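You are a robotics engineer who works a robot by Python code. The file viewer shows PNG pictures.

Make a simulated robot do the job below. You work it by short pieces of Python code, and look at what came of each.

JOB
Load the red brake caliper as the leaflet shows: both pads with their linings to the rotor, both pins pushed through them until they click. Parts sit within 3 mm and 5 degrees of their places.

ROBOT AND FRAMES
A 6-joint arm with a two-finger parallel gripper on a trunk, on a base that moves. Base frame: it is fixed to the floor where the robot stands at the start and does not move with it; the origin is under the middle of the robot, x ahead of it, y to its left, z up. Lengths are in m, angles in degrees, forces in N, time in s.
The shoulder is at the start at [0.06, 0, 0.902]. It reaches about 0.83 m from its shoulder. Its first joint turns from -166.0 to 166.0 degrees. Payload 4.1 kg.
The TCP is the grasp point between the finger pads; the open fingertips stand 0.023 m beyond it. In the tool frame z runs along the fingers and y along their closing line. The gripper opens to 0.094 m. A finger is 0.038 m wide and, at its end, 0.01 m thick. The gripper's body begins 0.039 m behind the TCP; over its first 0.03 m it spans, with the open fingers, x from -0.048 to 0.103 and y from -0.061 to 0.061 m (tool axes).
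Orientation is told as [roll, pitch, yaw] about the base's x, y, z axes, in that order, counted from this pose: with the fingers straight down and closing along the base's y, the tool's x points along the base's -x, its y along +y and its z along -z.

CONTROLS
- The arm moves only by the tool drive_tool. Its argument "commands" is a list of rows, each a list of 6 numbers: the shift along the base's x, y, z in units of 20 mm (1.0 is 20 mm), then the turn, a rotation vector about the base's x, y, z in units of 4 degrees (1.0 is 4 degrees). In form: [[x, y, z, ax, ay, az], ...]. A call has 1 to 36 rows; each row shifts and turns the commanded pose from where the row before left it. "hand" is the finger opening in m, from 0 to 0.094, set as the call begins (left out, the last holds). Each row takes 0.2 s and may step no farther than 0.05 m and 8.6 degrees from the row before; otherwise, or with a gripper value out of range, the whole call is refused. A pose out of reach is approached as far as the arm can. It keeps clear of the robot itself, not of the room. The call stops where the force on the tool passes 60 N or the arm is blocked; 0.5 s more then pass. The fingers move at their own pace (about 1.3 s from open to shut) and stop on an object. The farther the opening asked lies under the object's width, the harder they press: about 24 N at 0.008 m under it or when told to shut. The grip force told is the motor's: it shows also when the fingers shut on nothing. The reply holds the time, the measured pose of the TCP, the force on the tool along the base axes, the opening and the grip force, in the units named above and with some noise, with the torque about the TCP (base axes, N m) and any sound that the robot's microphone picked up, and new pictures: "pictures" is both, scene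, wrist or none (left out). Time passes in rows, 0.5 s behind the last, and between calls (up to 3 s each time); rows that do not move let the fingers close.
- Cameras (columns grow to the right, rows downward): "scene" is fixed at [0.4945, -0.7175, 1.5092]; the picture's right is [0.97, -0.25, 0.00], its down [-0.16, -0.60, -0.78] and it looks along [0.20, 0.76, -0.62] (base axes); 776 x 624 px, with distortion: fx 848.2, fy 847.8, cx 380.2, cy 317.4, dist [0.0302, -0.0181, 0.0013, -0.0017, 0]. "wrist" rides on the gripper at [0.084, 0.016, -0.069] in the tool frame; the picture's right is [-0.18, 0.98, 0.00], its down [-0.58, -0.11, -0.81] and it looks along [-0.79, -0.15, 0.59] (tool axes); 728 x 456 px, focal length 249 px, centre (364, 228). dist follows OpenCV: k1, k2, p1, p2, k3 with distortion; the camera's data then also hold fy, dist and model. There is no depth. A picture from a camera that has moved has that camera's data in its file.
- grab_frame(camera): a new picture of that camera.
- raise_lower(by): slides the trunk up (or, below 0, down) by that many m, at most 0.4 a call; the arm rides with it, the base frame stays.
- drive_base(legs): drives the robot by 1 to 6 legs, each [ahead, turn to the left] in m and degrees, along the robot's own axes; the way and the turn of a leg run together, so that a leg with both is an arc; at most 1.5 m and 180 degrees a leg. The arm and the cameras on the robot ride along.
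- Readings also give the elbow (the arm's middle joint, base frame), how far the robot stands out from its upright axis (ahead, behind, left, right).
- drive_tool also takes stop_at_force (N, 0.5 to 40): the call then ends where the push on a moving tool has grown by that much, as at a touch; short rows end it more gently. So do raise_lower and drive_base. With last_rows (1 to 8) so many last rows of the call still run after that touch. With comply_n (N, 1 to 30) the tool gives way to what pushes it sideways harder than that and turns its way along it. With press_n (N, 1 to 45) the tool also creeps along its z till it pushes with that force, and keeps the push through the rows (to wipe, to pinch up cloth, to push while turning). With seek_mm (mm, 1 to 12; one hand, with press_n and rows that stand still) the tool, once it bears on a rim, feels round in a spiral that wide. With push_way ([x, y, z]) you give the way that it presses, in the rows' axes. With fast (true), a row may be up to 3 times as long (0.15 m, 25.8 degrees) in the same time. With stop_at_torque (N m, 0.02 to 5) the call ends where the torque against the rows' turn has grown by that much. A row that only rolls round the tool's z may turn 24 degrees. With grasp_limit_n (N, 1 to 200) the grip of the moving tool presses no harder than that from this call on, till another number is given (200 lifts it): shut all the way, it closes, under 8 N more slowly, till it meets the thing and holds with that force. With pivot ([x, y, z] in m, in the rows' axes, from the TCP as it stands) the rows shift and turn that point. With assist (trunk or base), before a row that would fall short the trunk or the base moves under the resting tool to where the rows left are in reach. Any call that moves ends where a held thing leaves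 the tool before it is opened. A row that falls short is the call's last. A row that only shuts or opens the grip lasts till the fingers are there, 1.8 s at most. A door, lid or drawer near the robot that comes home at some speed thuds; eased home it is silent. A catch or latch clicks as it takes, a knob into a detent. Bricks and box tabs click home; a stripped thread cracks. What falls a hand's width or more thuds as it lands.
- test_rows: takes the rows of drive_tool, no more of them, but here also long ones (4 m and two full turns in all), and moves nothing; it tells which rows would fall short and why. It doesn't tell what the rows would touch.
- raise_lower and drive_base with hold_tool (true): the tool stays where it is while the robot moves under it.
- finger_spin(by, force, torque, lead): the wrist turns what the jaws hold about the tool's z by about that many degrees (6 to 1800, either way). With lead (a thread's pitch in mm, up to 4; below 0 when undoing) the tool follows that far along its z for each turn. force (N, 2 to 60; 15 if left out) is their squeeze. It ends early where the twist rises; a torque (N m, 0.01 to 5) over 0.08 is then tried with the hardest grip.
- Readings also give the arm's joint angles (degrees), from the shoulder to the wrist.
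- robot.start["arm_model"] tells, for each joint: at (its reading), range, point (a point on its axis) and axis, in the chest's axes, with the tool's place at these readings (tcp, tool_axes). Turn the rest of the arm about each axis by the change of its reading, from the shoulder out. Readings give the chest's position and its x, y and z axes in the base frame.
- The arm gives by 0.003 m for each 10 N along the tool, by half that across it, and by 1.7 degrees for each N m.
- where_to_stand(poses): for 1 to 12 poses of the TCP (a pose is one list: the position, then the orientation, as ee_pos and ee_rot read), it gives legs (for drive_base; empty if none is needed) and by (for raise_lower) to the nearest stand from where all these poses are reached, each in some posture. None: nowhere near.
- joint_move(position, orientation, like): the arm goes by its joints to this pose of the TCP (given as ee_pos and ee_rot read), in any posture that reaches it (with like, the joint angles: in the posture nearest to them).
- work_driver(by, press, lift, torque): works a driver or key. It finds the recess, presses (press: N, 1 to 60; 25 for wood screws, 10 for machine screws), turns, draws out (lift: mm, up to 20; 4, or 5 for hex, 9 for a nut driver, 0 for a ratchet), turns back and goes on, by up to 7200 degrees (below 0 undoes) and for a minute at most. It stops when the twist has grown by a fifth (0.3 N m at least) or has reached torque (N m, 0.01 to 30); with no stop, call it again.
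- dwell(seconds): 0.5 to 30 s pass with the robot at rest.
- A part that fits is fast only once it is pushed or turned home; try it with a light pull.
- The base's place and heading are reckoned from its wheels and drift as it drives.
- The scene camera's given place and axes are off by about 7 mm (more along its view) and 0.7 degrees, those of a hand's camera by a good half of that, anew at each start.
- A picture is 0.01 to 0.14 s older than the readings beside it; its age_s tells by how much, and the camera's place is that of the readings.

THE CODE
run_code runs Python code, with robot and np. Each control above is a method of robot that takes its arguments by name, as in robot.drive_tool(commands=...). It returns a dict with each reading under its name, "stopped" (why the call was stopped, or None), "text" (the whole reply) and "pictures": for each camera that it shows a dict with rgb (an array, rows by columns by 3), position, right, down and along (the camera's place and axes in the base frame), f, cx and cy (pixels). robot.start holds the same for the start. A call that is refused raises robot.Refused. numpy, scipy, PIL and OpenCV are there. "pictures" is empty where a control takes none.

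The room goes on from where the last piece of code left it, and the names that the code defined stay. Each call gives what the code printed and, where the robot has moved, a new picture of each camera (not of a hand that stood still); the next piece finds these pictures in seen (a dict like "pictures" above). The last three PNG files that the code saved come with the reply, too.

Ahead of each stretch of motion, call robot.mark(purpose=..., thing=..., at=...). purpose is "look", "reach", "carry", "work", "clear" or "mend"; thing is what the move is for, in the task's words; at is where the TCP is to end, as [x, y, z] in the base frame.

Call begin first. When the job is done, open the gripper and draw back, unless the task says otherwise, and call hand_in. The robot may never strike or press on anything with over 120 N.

Request:
begin()

```text
The code runs in /workdir/runs/start0.
time: 0.0
ee_pos: [0.3653, -0.2525, 0.9286]
ee_rot: [0.0, 0.1, 0.0]
force: [0.0, -0.1, -0.1]
ft_torque: [-0.02, -0.01, -0.01]
width: 0.0939
gripper_force: 0.1
joint angles: [39.4, 6.9, 0.0, 107.0, 0.0, 66.1, -39.4]
elbow: [0.1174, -0.0456, 1.2075]
trunk travel left (down, up): [-0.332, 0.258]
robot x, y, heading: [0.0011, -0.0056, 0.2]
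stands out: [0.419, 0.255, 0.273, 0.312]
chest position: [-0.0009, 0.0003, 0.9017]
chest axes: [[1.0, 0.0, 0.0], [0.0, 1.0, 0.0], [0.0, 0.0, 1.0]]
at 0 s; pictures: scene, wrist
```

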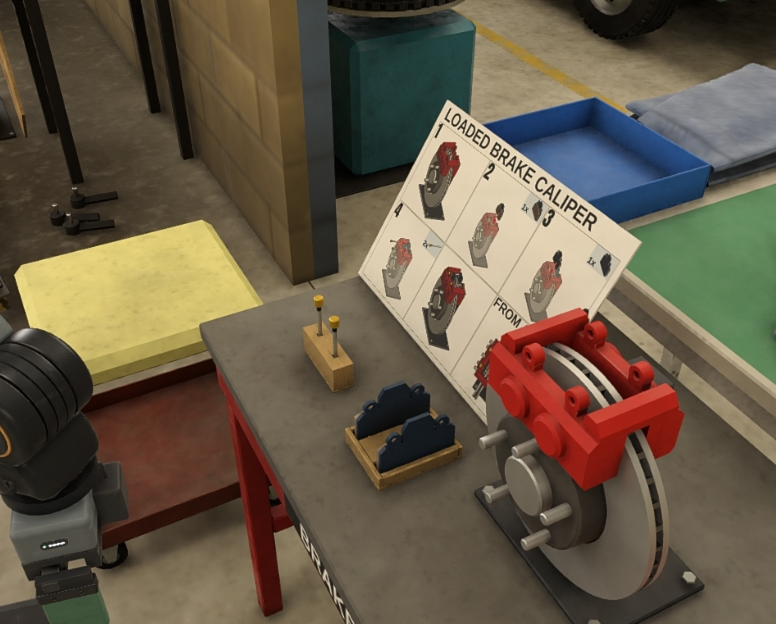

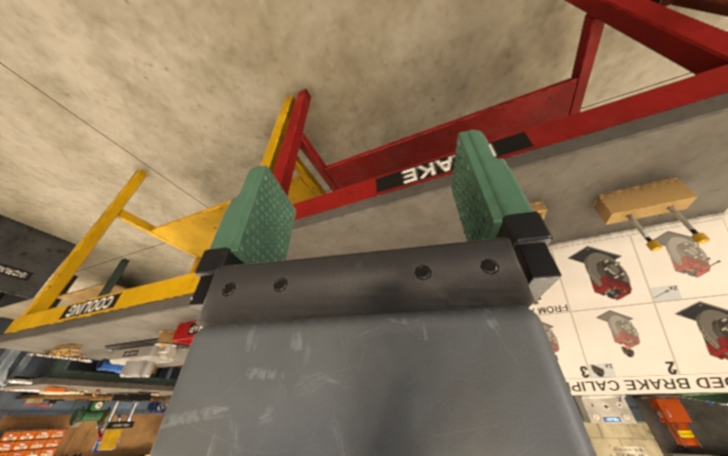

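```python
from PIL import Image
import cv2
s=robot.start
print(s.keys())
print(s['arm_model'])
for k,v in s['pictures'].items():
    print(k,{a:b for a,b in v.items() if a!='rgb'})
def crop(img,x0,y0,x1,y1,sc,name):
    im=Image.fromarray(img[y0:y1,x0:x1]).resize((int((x1-x0)*sc),int((y1-y0)*sc)),Image.BICUBIC); im.save(name)
sc=s['pictures']['scene']['rgb']
crop(sc,350,90,650,430,4,'a.png')
crop(sc,460,290,720,624,4,'b.png')
crop(sc,280,280,480,500,5,'c.png')
```

```text
dict_keys(['stopped', 'text', 'time', 'ee_pos', 'ee_rot', 'force', 'ft_torque', 'width', 'gripper_force', 'joint angles', 'elbow', 'trunk travel left (down, up)', 'robot x, y, heading', 'stands out', 'chest position', 'chest axes', 'pictures', 'arm_model'])
{'at': [39.4, 6.89, 0.0, 106.98, 0.0, 66.13, -39.39], 'range': [[-164.0, 164.0], [-84.0, 118.0], [0.0, 0.0], [2.0, 147.0], [-164.0, 164.0], [-115.0, 115.0], [-172.0, 172.0]], 'point': [[0.06, 0.0, -0.1608], [0.06, 0.0, 0.0001], [0.0687, -0.0071, 0.093], [0.1168, -0.0466, 0.3056], [0.2043, -0.1185, 0.2951], [0.3661, -0.2514, 0.2024], [0.3661, -0.2514, 0.1324]], 'axis': [[0.0, 0.0, -1.0], [0.6347, 0.7728, 0.0], [0.0, 0.0, 0.0], [0.6347, 0.7728, 0.0], [0.7067, -0.5804, -0.4047], [0.6347, 0.7728, -0.0001], [0.0, -0.0001, -1.0]], 'slides': [False, False, False, False, False, False, False], 'tcp': [0.3661, -0.2514, 0.0254], 'tool_axes': [[-1.0, 0.0, 0.0], [0.0, 1.0, -0.0001], [0.0, -0.0001, -1.0]]}
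scene {'position': array([ 0.4945, -0.7175,  1.5092]), 'right': array([ 0.9672, -0.2541,  0.    ]), 'down': array([-0.1576, -0.5999, -0.7844]), 'along': array([ 0.1993,  0.7586, -0.6203]), 'f': 848.2, 'cx': 380.2, 'cy': 317.4, 'fy': 847.8, 'dist': array([ 0.0302, -0.0181,  0.0013, -0.0017,  0.    ]), 'model': 'radial', 'age_s': 0.032}
wrist {'position': array([ 0.2814, -0.2365,  0.996 ]), 'right': array([ 0.1821,  0.9833, -0.001 ]), 'down': array([ 0.5816, -0.1069,  0.8064]), 'along': array([ 0.7928, -0.1474, -0.5914]), 'f': 249.2, 'cx': 364.0, 'cy': 228.0, 'age_s': 0.021}
at 0 s; pictures: a.png, b.png, c.png
```

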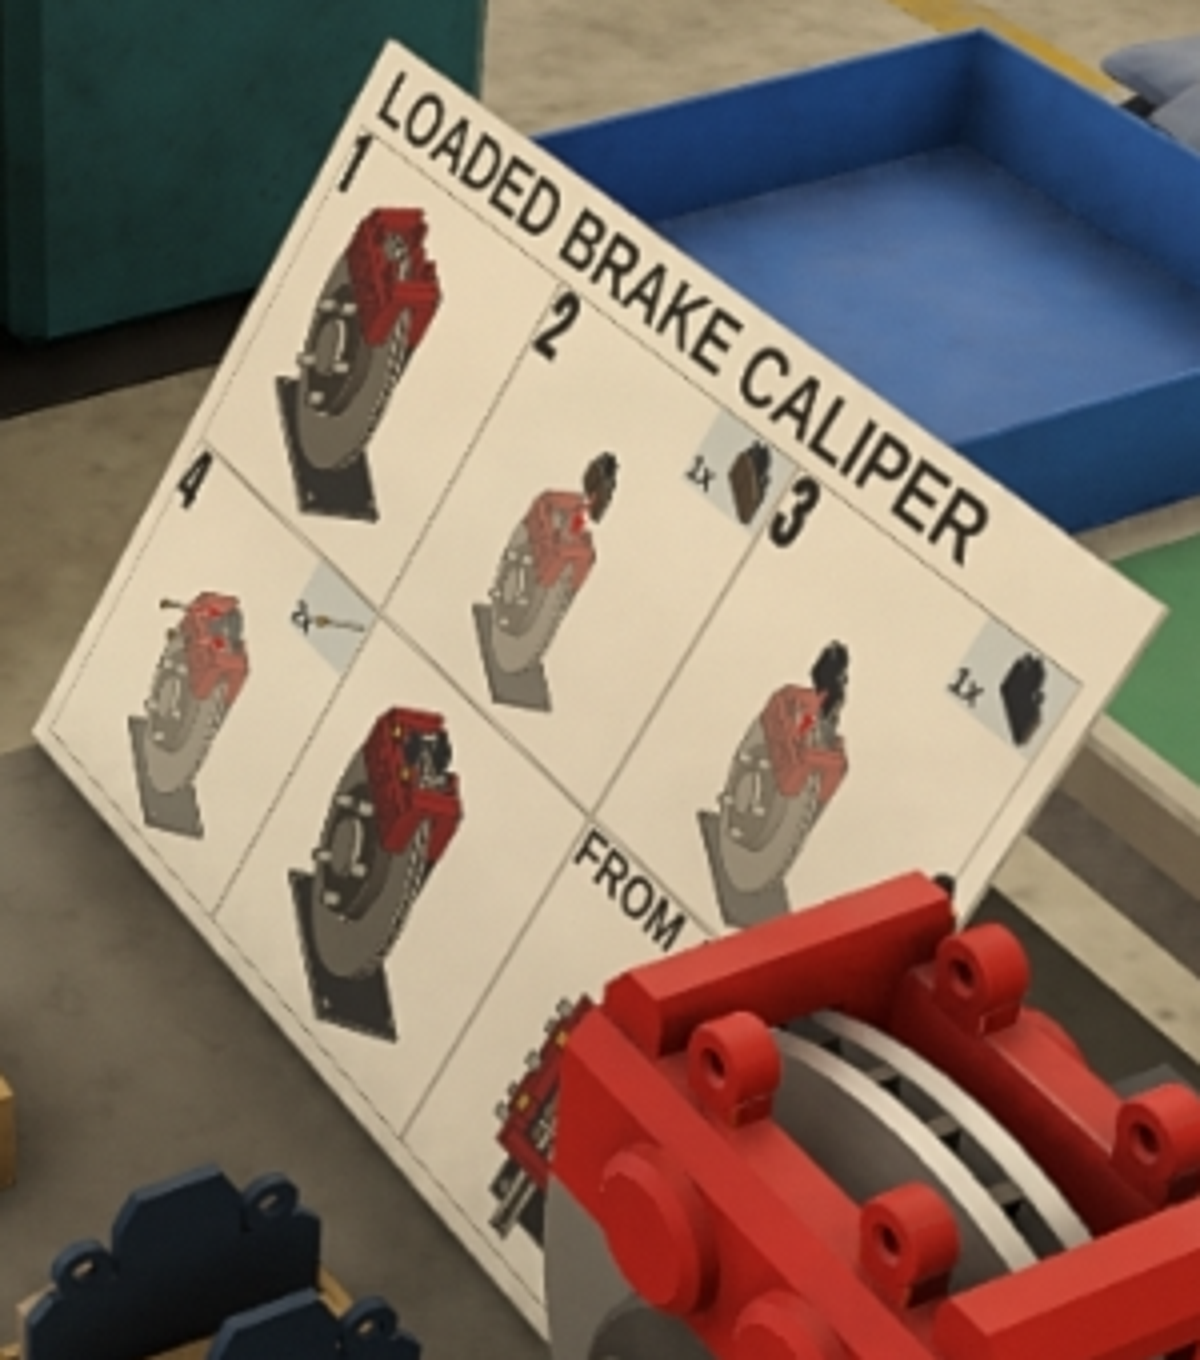

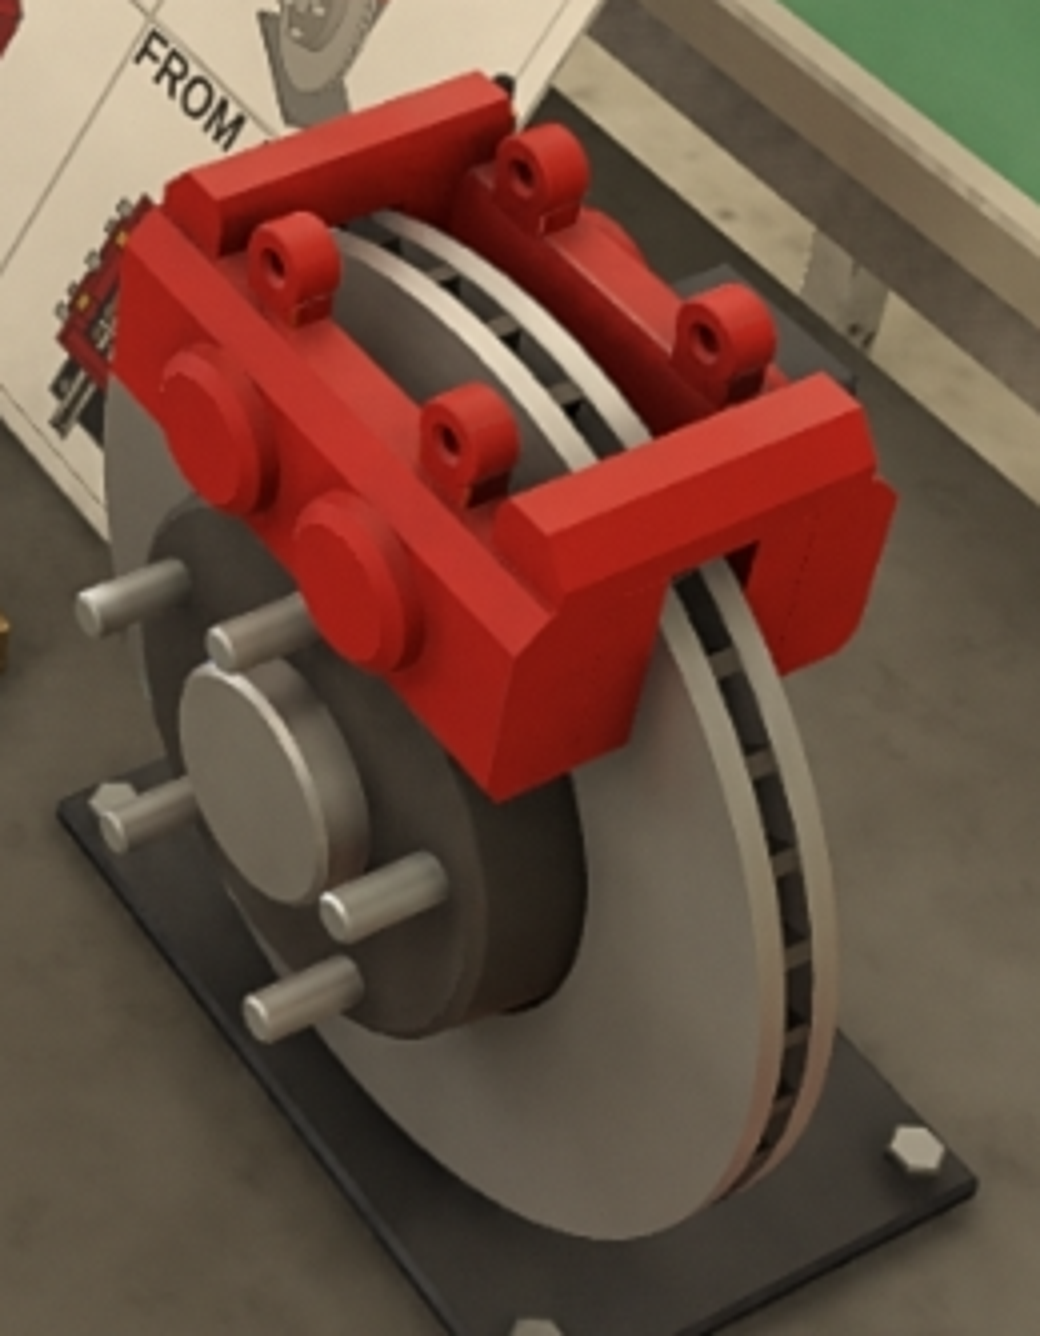

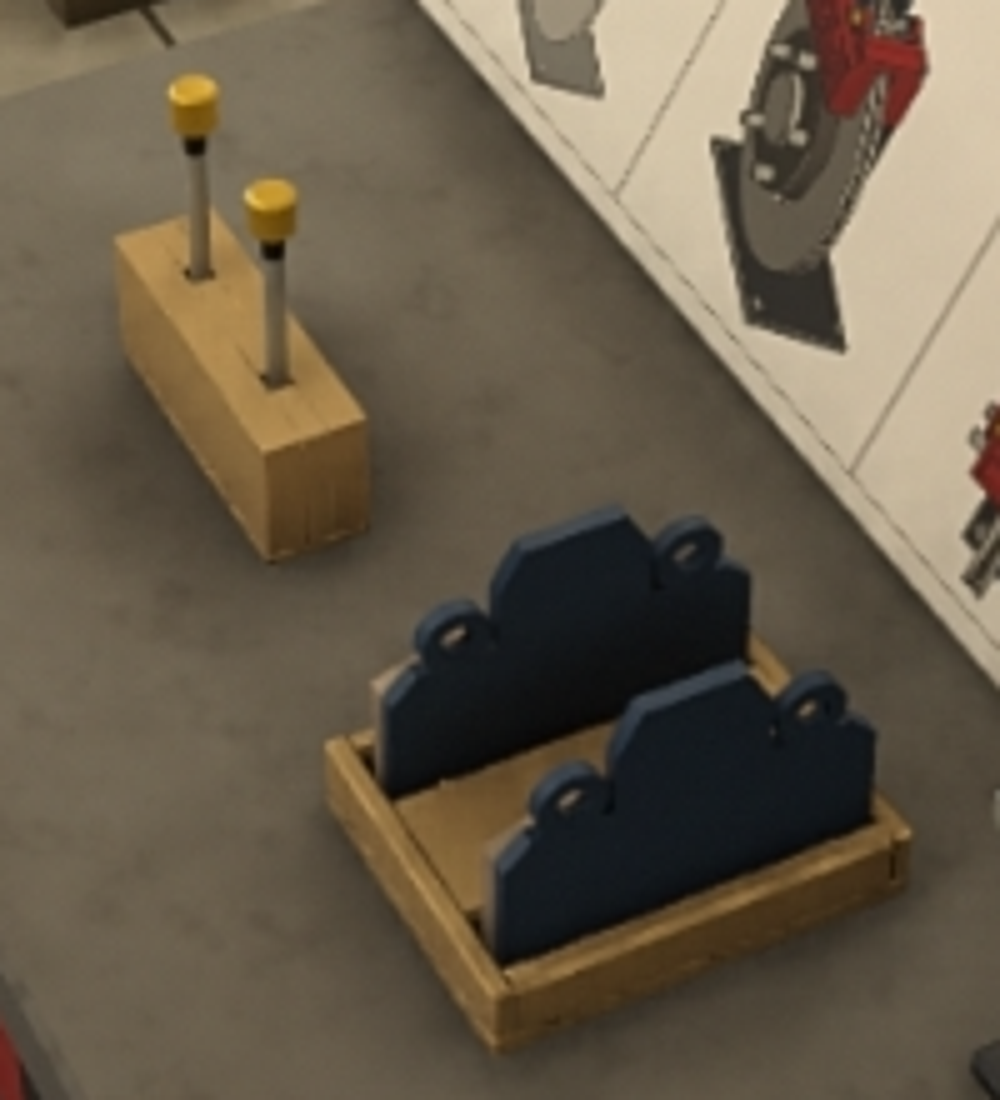

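```python
from scipy.spatial.transform import Rotation as Rot
np.set_printoptions(precision=4,suppress=True)
def avg(cam,n=8):
    fr=[robot.grab_frame(camera=cam)['pictures'][cam] for i in range(n)]
    p=dict(fr[-1]); p['rgb']=np.clip(np.mean([f['rgb'].astype(float) for f in fr],0)+0.5,0,255).astype(np.uint8)
    for k in ['position','right','down','along']:
        p[k]=np.mean([f[k] for f in fr],0)
    return p
def K(p): return np.array([[p['f'],0,p['cx']],[0,p.get('fy',p['f']),p['cy']],[0,0,1.]])
def Rc(p):
    M=np.array([p['right'],p['down'],p['along']],float); u,_,vt=np.linalg.svd(M); return u@vt
def ray(p,uv):
    d=np.array(p.get('dist',np.zeros(5)),float)
    n=cv2.undistortPoints(np.array([[uv]],float),K(p),d)[0,0]
    v=Rc(p).T@np.array([n[0],n[1],1]); return np.array(p['position'],float),v/np.linalg.norm(v)
def proj(p,X):
    X=np.atleast_2d(np.array(X,float)); Y=(X-p['position'])@Rc(p).T
    uv,_=cv2.projectPoints(Y,np.zeros(3),np.zeros(3),K(p),np.array(p.get('dist',np.zeros(5)),float)); return uv[:,0]
def atz(p,uv,z):
    o,v=ray(p,uv); return o+v*(z-o[2])/v[2]
def tri(obs):
    A=np.zeros((3,3));b=np.zeros(3);rs=[]
    for p,uv in obs:
        o,v=ray(p,uv);M=np.eye(3)-np.outer(v,v);A+=M;b+=M@o;rs.append((o,M))
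    X=np.linalg.solve(A,b); return X,[np.linalg.norm(M@(X-o)) for o,M in rs]
S0=avg('scene'); W0=avg('wrist')
src=np.float32([[447.5,99.5],[642,242],[358,273.5]])
# homography from grid lines
src=np.float32([[350+390/4,90+38/4],[350+1168/4,90+608/4],[350+33/4,90+736/4],[350+548/4,90+1340/4]])
# estimate 4th corner by line intersections
def inter(a,b,c,d):
    l1=np.cross([*a,1],[*b,1]);l2=np.cross([*c,1],[*d,1]);x=np.cross(l1,l2);return x[:2]/x[2]
c4=inter(src[2],src[3],src[1],[350+965/4,90+915/4]);print(c4)
H=cv2.getPerspectiveTransform(np.float32([src[0],src[1],c4,src[2]]),np.float32([[0,0],[1600,0],[1600,1150],[0,1150]]))
Image.fromarray(cv2.warpPerspective(S0['rgb'],H,(1600,1150),flags=cv2.INTER_CUBIC)).save('a.png')
im=Image.fromarray(W0['rgb'][160:420,500:728]).resize((228*5,260*5),Image.BICUBIC).rotate(180);im.save('b.png')
```

```text
[506.1458 447.4544]
at 0 s; pictures: a.png, b.png
```

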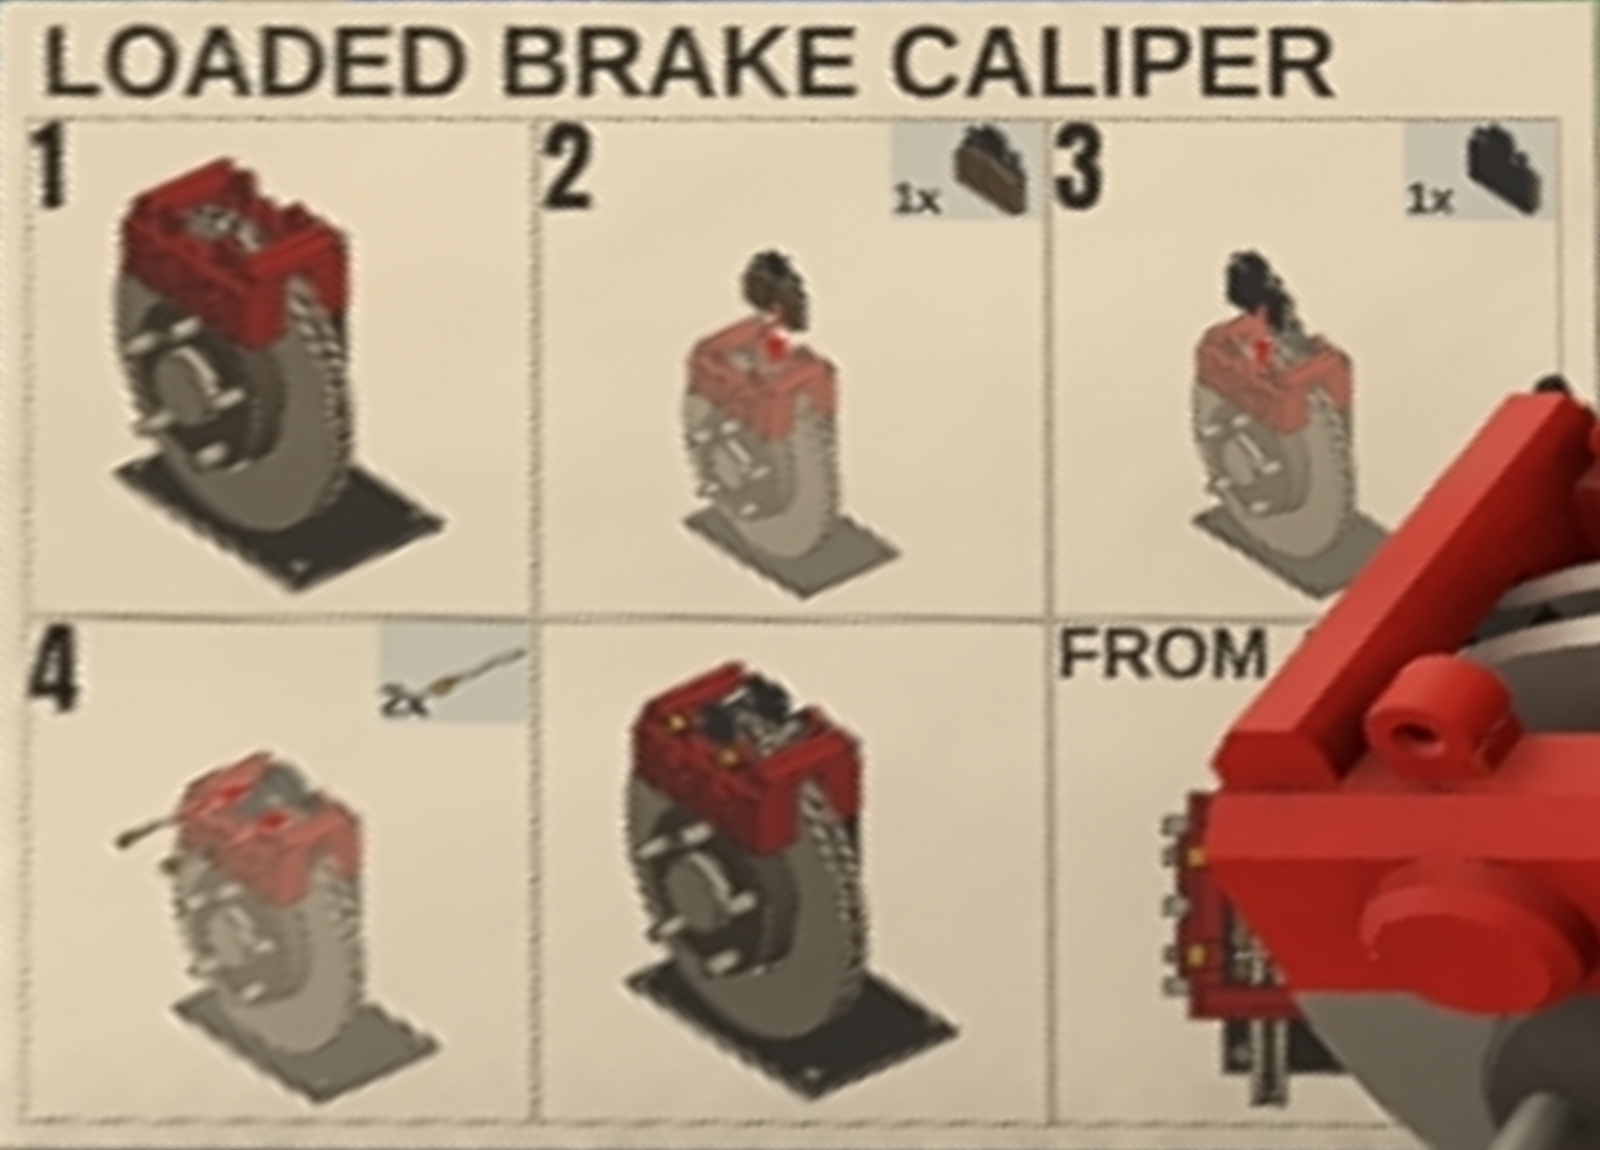

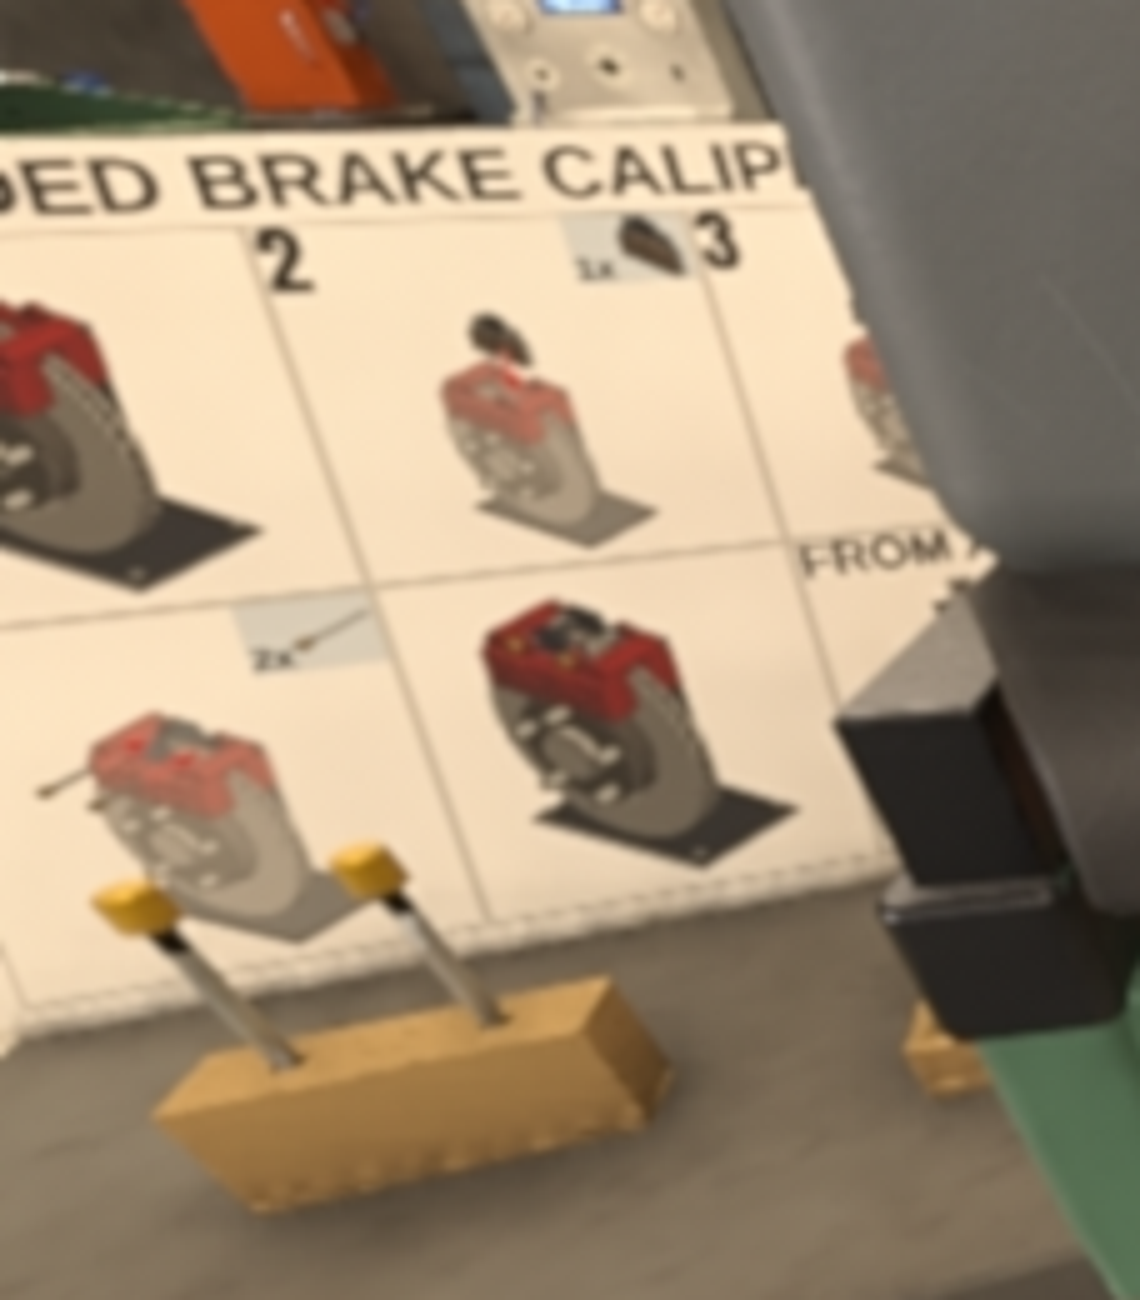

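```python
wb=lambda X,Y:(500+(1140-X)/5,160+(1300-Y)/5)
sc_c=lambda X,Y:(280+X/5,280+Y/5)
sc_b=lambda X,Y:(460+X/4,290+Y/4)
sc_a=lambda X,Y:(350+X/4,90+Y/4)
pairs={'head1':((195,105),(137,905)),'head2':((271,210),(368,870)),'hole1':((200,274),(288,1060)),'hole2':((277,380),(493,1019)),
'blk top near-left':((115,240),(155,1112)),'blk top near right':((265,452),(580,1036)),'blk top far right':((367,417),(610,976)),'blk bot near right':((272,562),(643,1128)),'blk bot far right':((370,527),(675,1075)),
'tray top corner':((325,745),(905,1048)),'leaf grid':(( (350+382/4-280)*5,(90+612/4-280)*5),(372,585)),'leaf grid2':(((350+592/4-280)*5,(90+815/4-280)*5),(787,541))}
for k,(a,b) in pairs.items():
    print(k,*tri([(S0,sc_c(*a)),(W0,wb(*b))]))
def gcrop(p,x0,y0,x1,y1,sc,name,step=10,pts=None,gamma=1.0,lines=None):
    from PIL import ImageDraw
    a=p['rgb'][y0:y1,x0:x1]
    if gamma!=1: a=(255*(a/255.)**gamma).astype(np.uint8)
    im=Image.fromarray(a).resize((int((x1-x0)*sc),int((y1-y0)*sc)),Image.BICUBIC); d=ImageDraw.Draw(im)
    for x in range(-(-x0//step)*step,x1,step):
        d.line([((x-x0)*sc,0),((x-x0)*sc,8)],fill=(0,255,255)); d.text(((x-x0)*sc+2,8),str(x),fill=(0,255,255))
    for y in range(-(-y0//step)*step,y1,step):
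        d.line([(0,(y-y0)*sc),(8,(y-y0)*sc)],fill=(0,255,255)); d.text((10,(y-y0)*sc-5),str(y),fill=(0,255,255))
    if pts is not None:
        for u,v in pts:
            X,Y=(u-x0)*sc,(v-y0)*sc; d.line([(X-4,Y),(X+4,Y)],fill=(0,255,0)); d.line([(X,Y-4),(X,Y+4)],fill=(0,255,0))
    if lines is not None:
        for L in lines:
            d.line([((u-x0)*sc,(v-y0)*sc) for u,v in L],fill=(0,255,0))
    im.save(name)
gcrop(S0,335,370,475,500,9,'a.png',gamma=0.6)
gcrop(S0,480,300,690,500,7,'b.png',gamma=0.8)
```

```text
head1 [0.6492 0.1791 0.8093] [np.float64(0.009901517223239044), np.float64(0.009901517223238999)]
head2 [0.6587 0.1289 0.8096] [np.float64(0.009863912861937406), np.float64(0.009863912861937359)]
hole1 [0.6464 0.1746 0.7543] [np.float64(0.009578480270173453), np.float64(0.009578480270173413)]
hole2 [0.6567 0.125  0.755 ] [np.float64(0.009189113235688806), np.float64(0.00918911323568881)]
blk top near-left [0.6267 0.1949 0.7543] [np.float64(0.009966170824193767), np.float64(0.009966170824193654)]
blk top near right [0.6475 0.0984 0.7525] [np.float64(0.01043955338484061), np.float64(0.010439553384840627)]
blk top far right [0.6762 0.1031 0.7551] [np.float64(0.009870927709924277), np.float64(0.009870927709924258)]
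blk bot near right [0.6476 0.0995 0.7128] [np.float64(0.009559370463822728), np.float64(0.00955937046382272)]
blk bot far right [0.6763 0.105  0.7126] [np.float64(0.010471452654712833), np.float64(0.010471452654712986)]
tray top corner [0.6406 0.0056 0.7389] [np.float64(0.00859657319641564), np.float64(0.008596573196415675)]
leaf grid [0.8448 0.2323 0.8356] [np.float64(0.010340409276204703), np.float64(0.01034040927620459)]
leaf grid2 [0.872  0.0987 0.8365] [np.float64(0.010112729698853814), np.float64(0.010112729698853903)]
at 0 s; pictures: a.png, b.png
```

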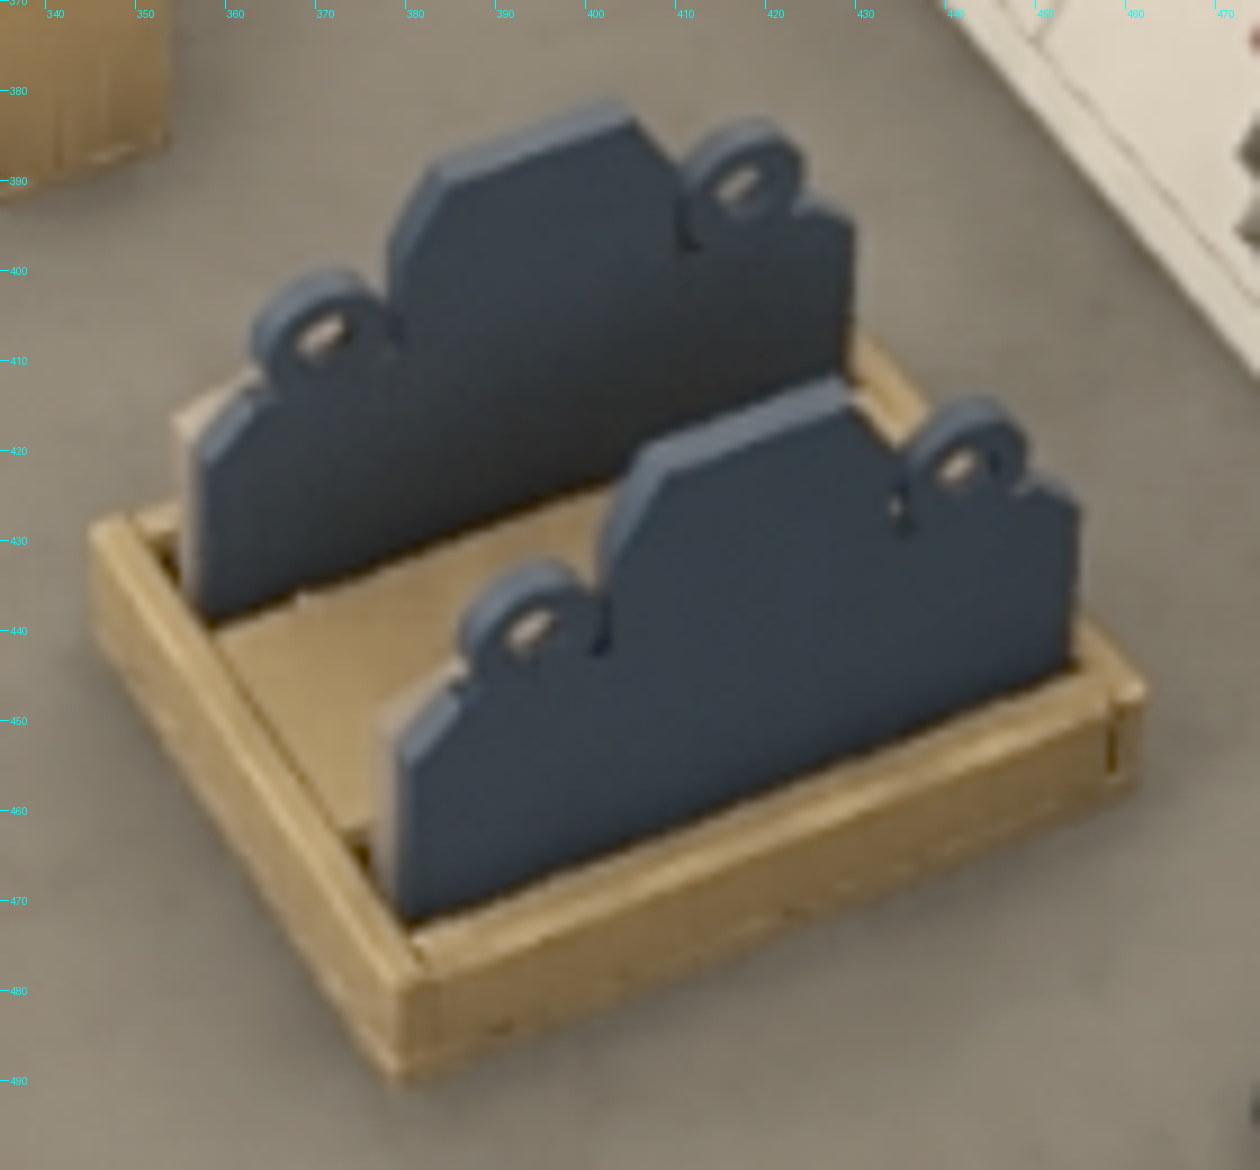

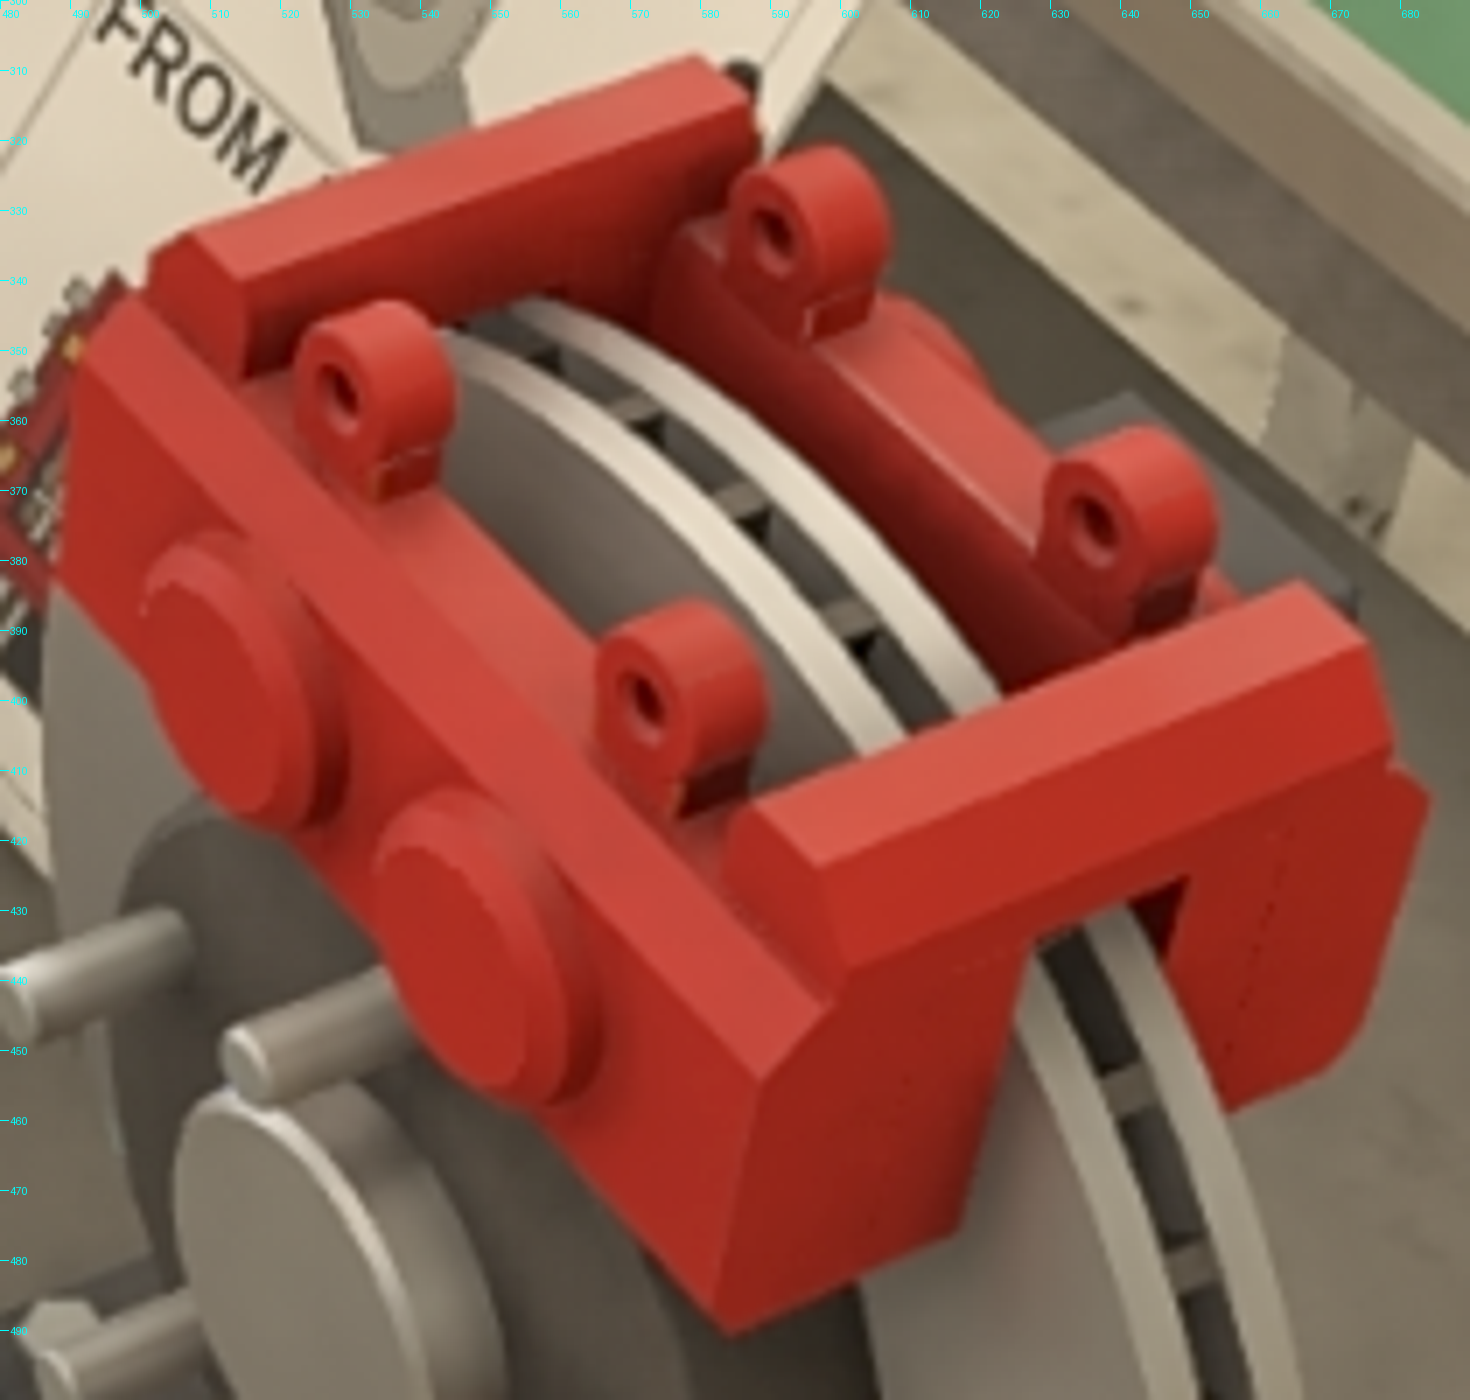

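```python
o,v=ray(S0,sc_c(272,562)); X,_=tri([(S0,sc_c(272,562)),(W0,wb(643,1128))]); print(o+v*np.dot(X-o,v))
zt=0.72
ta=lambda X,Y:(335+X/9,370+Y/9)
cb=lambda X,Y:(480+X/7,300+Y/7)
for n,uv in dict(b0=(400,1088),b1=(1135,785),b2=(92,630)).items(): print('tray',n,atz(S0,ta(*uv),zt))
for n,uv in dict(b0=(400,985),b1=(1148,690),b2=(88,530)).items(): print('traytop',n,atz(S0,ta(*uv),zt+.02))
for n,uv in dict(p0=(58,805),p1=(975,1180),p2=(440,1325),p3=(680,1325),p4=(840,1030)).items(): print('plate',n,atz(S0,sc_b(*uv),zt+.006))
for z in [0.78,0.79]:
  for n,uv in dict(A0=(668,472),A1=(850,402),B0=(445,185),B1=(635,117)).items(): print('pad',n,atz(S0,ta(*uv),z))
for n,uv in dict(A0=(412,925),A1=(1075,665),B0=(208,625)).items(): print('padbase',n,atz(S0,ta(*uv),zt+.02))
for z in [0.98,1.0,1.02]:
  for n,uv in dict(h0=(338,390),h1=(645,703),h2=(772,232),h3=(1093,522)).items(): print('hole',n,atz(S0,cb(*uv),z))
gcrop(S0,0,460,160,624,7,'a.png',gamma=0.7,pts=proj(S0,[[0.3653,-0.2525,0.9286],[0.3653,-0.2525-0.047,0.9286],[0.3653,-0.2525,0.9286+0.039],[0.2814,-0.2365,0.996]]))
gcrop(W0,150,100,600,340,3,'b.png',step=20)
```

```text
[0.647  0.1061 0.7196]
tray b0 [ 0.6627 -0.0741  0.72  ]
tray b1 [ 0.7741 -0.0482  0.72  ]
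tray b2 [0.6416 0.0167 0.72  ]
traytop b0 [ 0.6628 -0.0737  0.74  ]
traytop b1 [ 0.7744 -0.0493  0.74  ]
traytop b2 [0.6416 0.0167 0.74  ]
plate p0 [ 0.7698 -0.108   0.726 ]
plate p1 [ 0.9621 -0.2888  0.726 ]
plate p2 [ 0.8068 -0.2926  0.726 ]
plate p3 [ 0.8661 -0.3079  0.726 ]
plate p4 [ 0.952  -0.2372  0.726 ]
pad A0 [ 0.7109 -0.0307  0.78  ]
pad A1 [ 0.7382 -0.0243  0.78  ]
pad B0 [0.6965 0.0305 0.78  ]
pad B1 [0.7258 0.0371 0.78  ]
pad A0 [ 0.7079 -0.0401  0.79  ]
pad A1 [ 0.7349 -0.0338  0.79  ]
pad B0 [0.6937 0.0202 0.79  ]
pad B1 [0.7227 0.0267 0.79  ]
padbase A0 [ 0.6669 -0.0642  0.74  ]
padbase A1 [ 0.7663 -0.0424  0.74  ]
padbase B0 [ 0.6535 -0.005   0.74  ]
hole h0 [ 0.7859 -0.1629  0.98  ]
hole h1 [ 0.8002 -0.2296  0.98  ]
hole h2 [ 0.8578 -0.1467  0.98  ]
hole h3 [ 0.8721 -0.2129  0.98  ]
hole h0 [ 0.7749 -0.1838  1.    ]
hole h1 [ 0.7886 -0.248   1.    ]
hole h2 [ 0.8441 -0.1683  1.    ]
hole h3 [ 0.8578 -0.2319  1.    ]
hole h0 [ 0.7639 -0.2048  1.02  ]
hole h1 [ 0.7771 -0.2665  1.02  ]
hole h2 [ 0.8304 -0.1899  1.02  ]
hole h3 [ 0.8435 -0.251   1.02  ]
at 0 s; pictures: a.png, b.png
```

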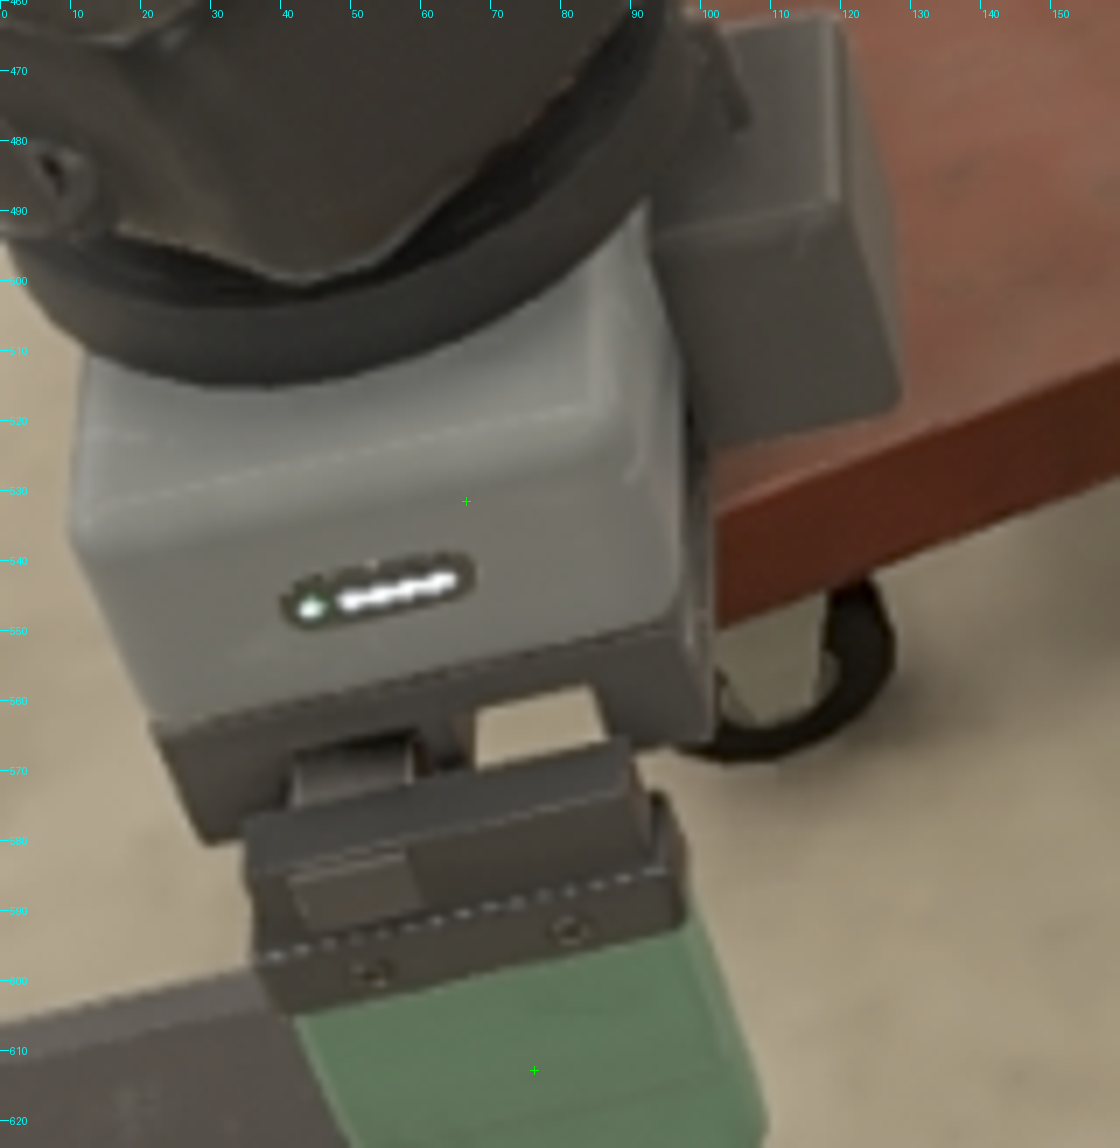

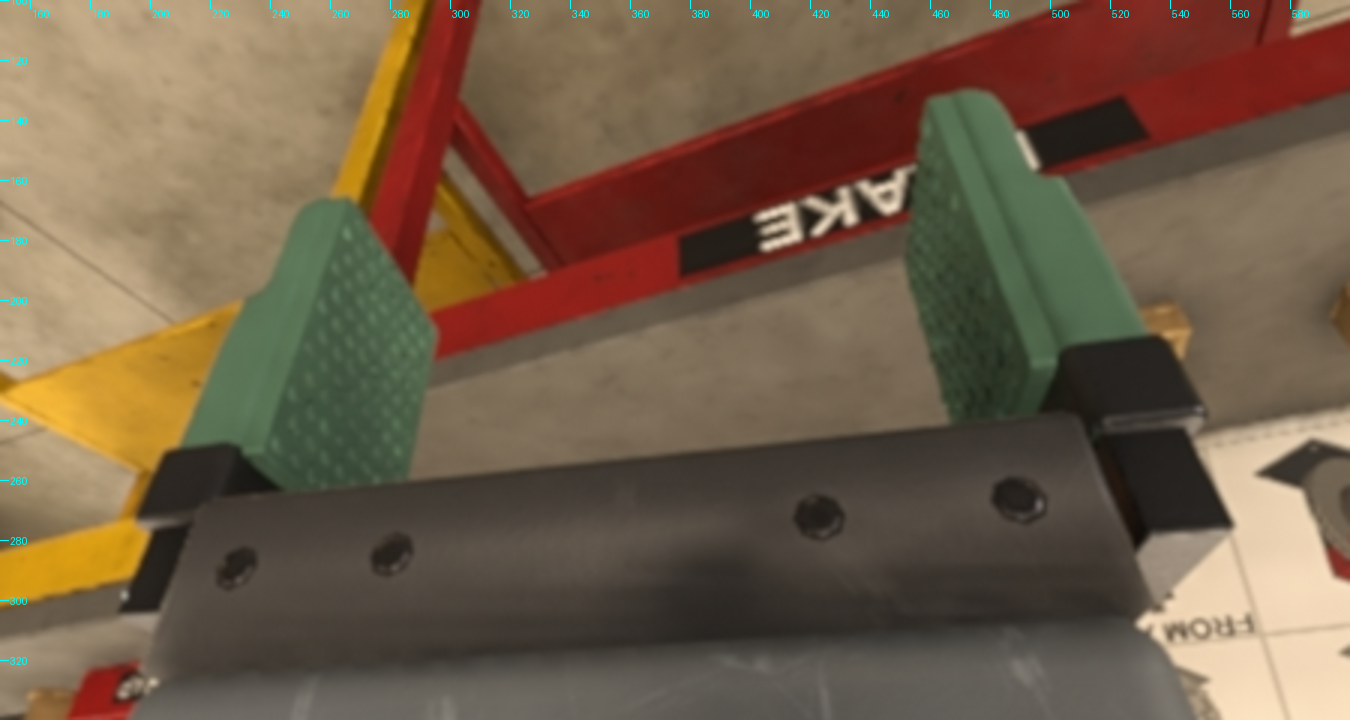

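```python
print('corner',atz(S0,(200,325),.72),'edge',atz(S0,(361,620),.72),'foot',atz(S0,(270,614),0.0))
print('feet by wrist',atz(W0,(304,90),0),atz(W0,(290,97),0), 'edge',atz(W0,(296,230),.71),atz(W0,(600,143),.71))
print('leaflet',[atz(S0,uv,z) for uv,z in [((358,274),.72),((506,447),.72),((447,99),.99),((642,242),.99)]])
rs=[robot.grab_frame(camera='wrist') for i in range(6)]
print(rs[0]['text'])
for r in rs: print(r.get('ee_pos'),r.get('ee_rot'),r['pictures']['wrist']['position'],r['pictures']['wrist']['along'])
R0=np.diag([-1.,1,-1])
def Rrpy(rpy): return Rot.from_euler('xyz',rpy,degrees=True).as_matrix()@R0
def rpyR(R): return Rot.from_matrix(R@R0.T).as_euler('xyz',degrees=True)
poses=[[0.717,-0.05,0.81,0,0,12.5],[0.703,0.01,0.81,0,0,12.5],[0.847,-0.2,1.13,0,0,102.5],[0.847,-0.2,1.02,0,0,102.5],[0.795,-0.215,1.13,0,0,-77.5],[0.65,0.18,0.83,0,0,12.5],[0.67,-0.275,1.0,0,-89,12.5]]
print(robot.where_to_stand(poses=poses)['text'])
```

```text
corner [0.4856 0.298  0.72  ] edge [ 0.6014 -0.2335  0.72  ] foot [0.5278 0.2672 0.    ]
feet by wrist [ 0.6911 -0.5484  0.    ] [ 0.7063 -0.6125  0.    ] edge [ 0.6472 -0.4403  0.71  ] [0.5343 0.034  0.71  ]
leaflet [array([0.7422, 0.3654, 0.72  ]), array([ 0.8343, -0.0462,  0.72  ]), array([0.8867, 0.3907, 0.99  ]), array([ 0.9769, -0.0256,  0.99  ])]
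taken
None None [ 0.2814 -0.2365  0.996 ] [ 0.7928 -0.1474 -0.5914]
None None [ 0.2814 -0.2365  0.996 ] [ 0.7928 -0.1474 -0.5914]
None None [ 0.2814 -0.2365  0.996 ] [ 0.7928 -0.1474 -0.5914]
None None [ 0.2814 -0.2365  0.996 ] [ 0.7928 -0.1474 -0.5914]
None None [ 0.2814 -0.2365  0.996 ] [ 0.7928 -0.1474 -0.5914]
None None [ 0.2814 -0.2365  0.996 ] [ 0.7928 -0.1474 -0.5914]
legs: [[0.0, -14.0], [0.3092, 0.0], [0.0, 14.0]]
by: 0.2
at 0 s; pictures: scene, wrist
```

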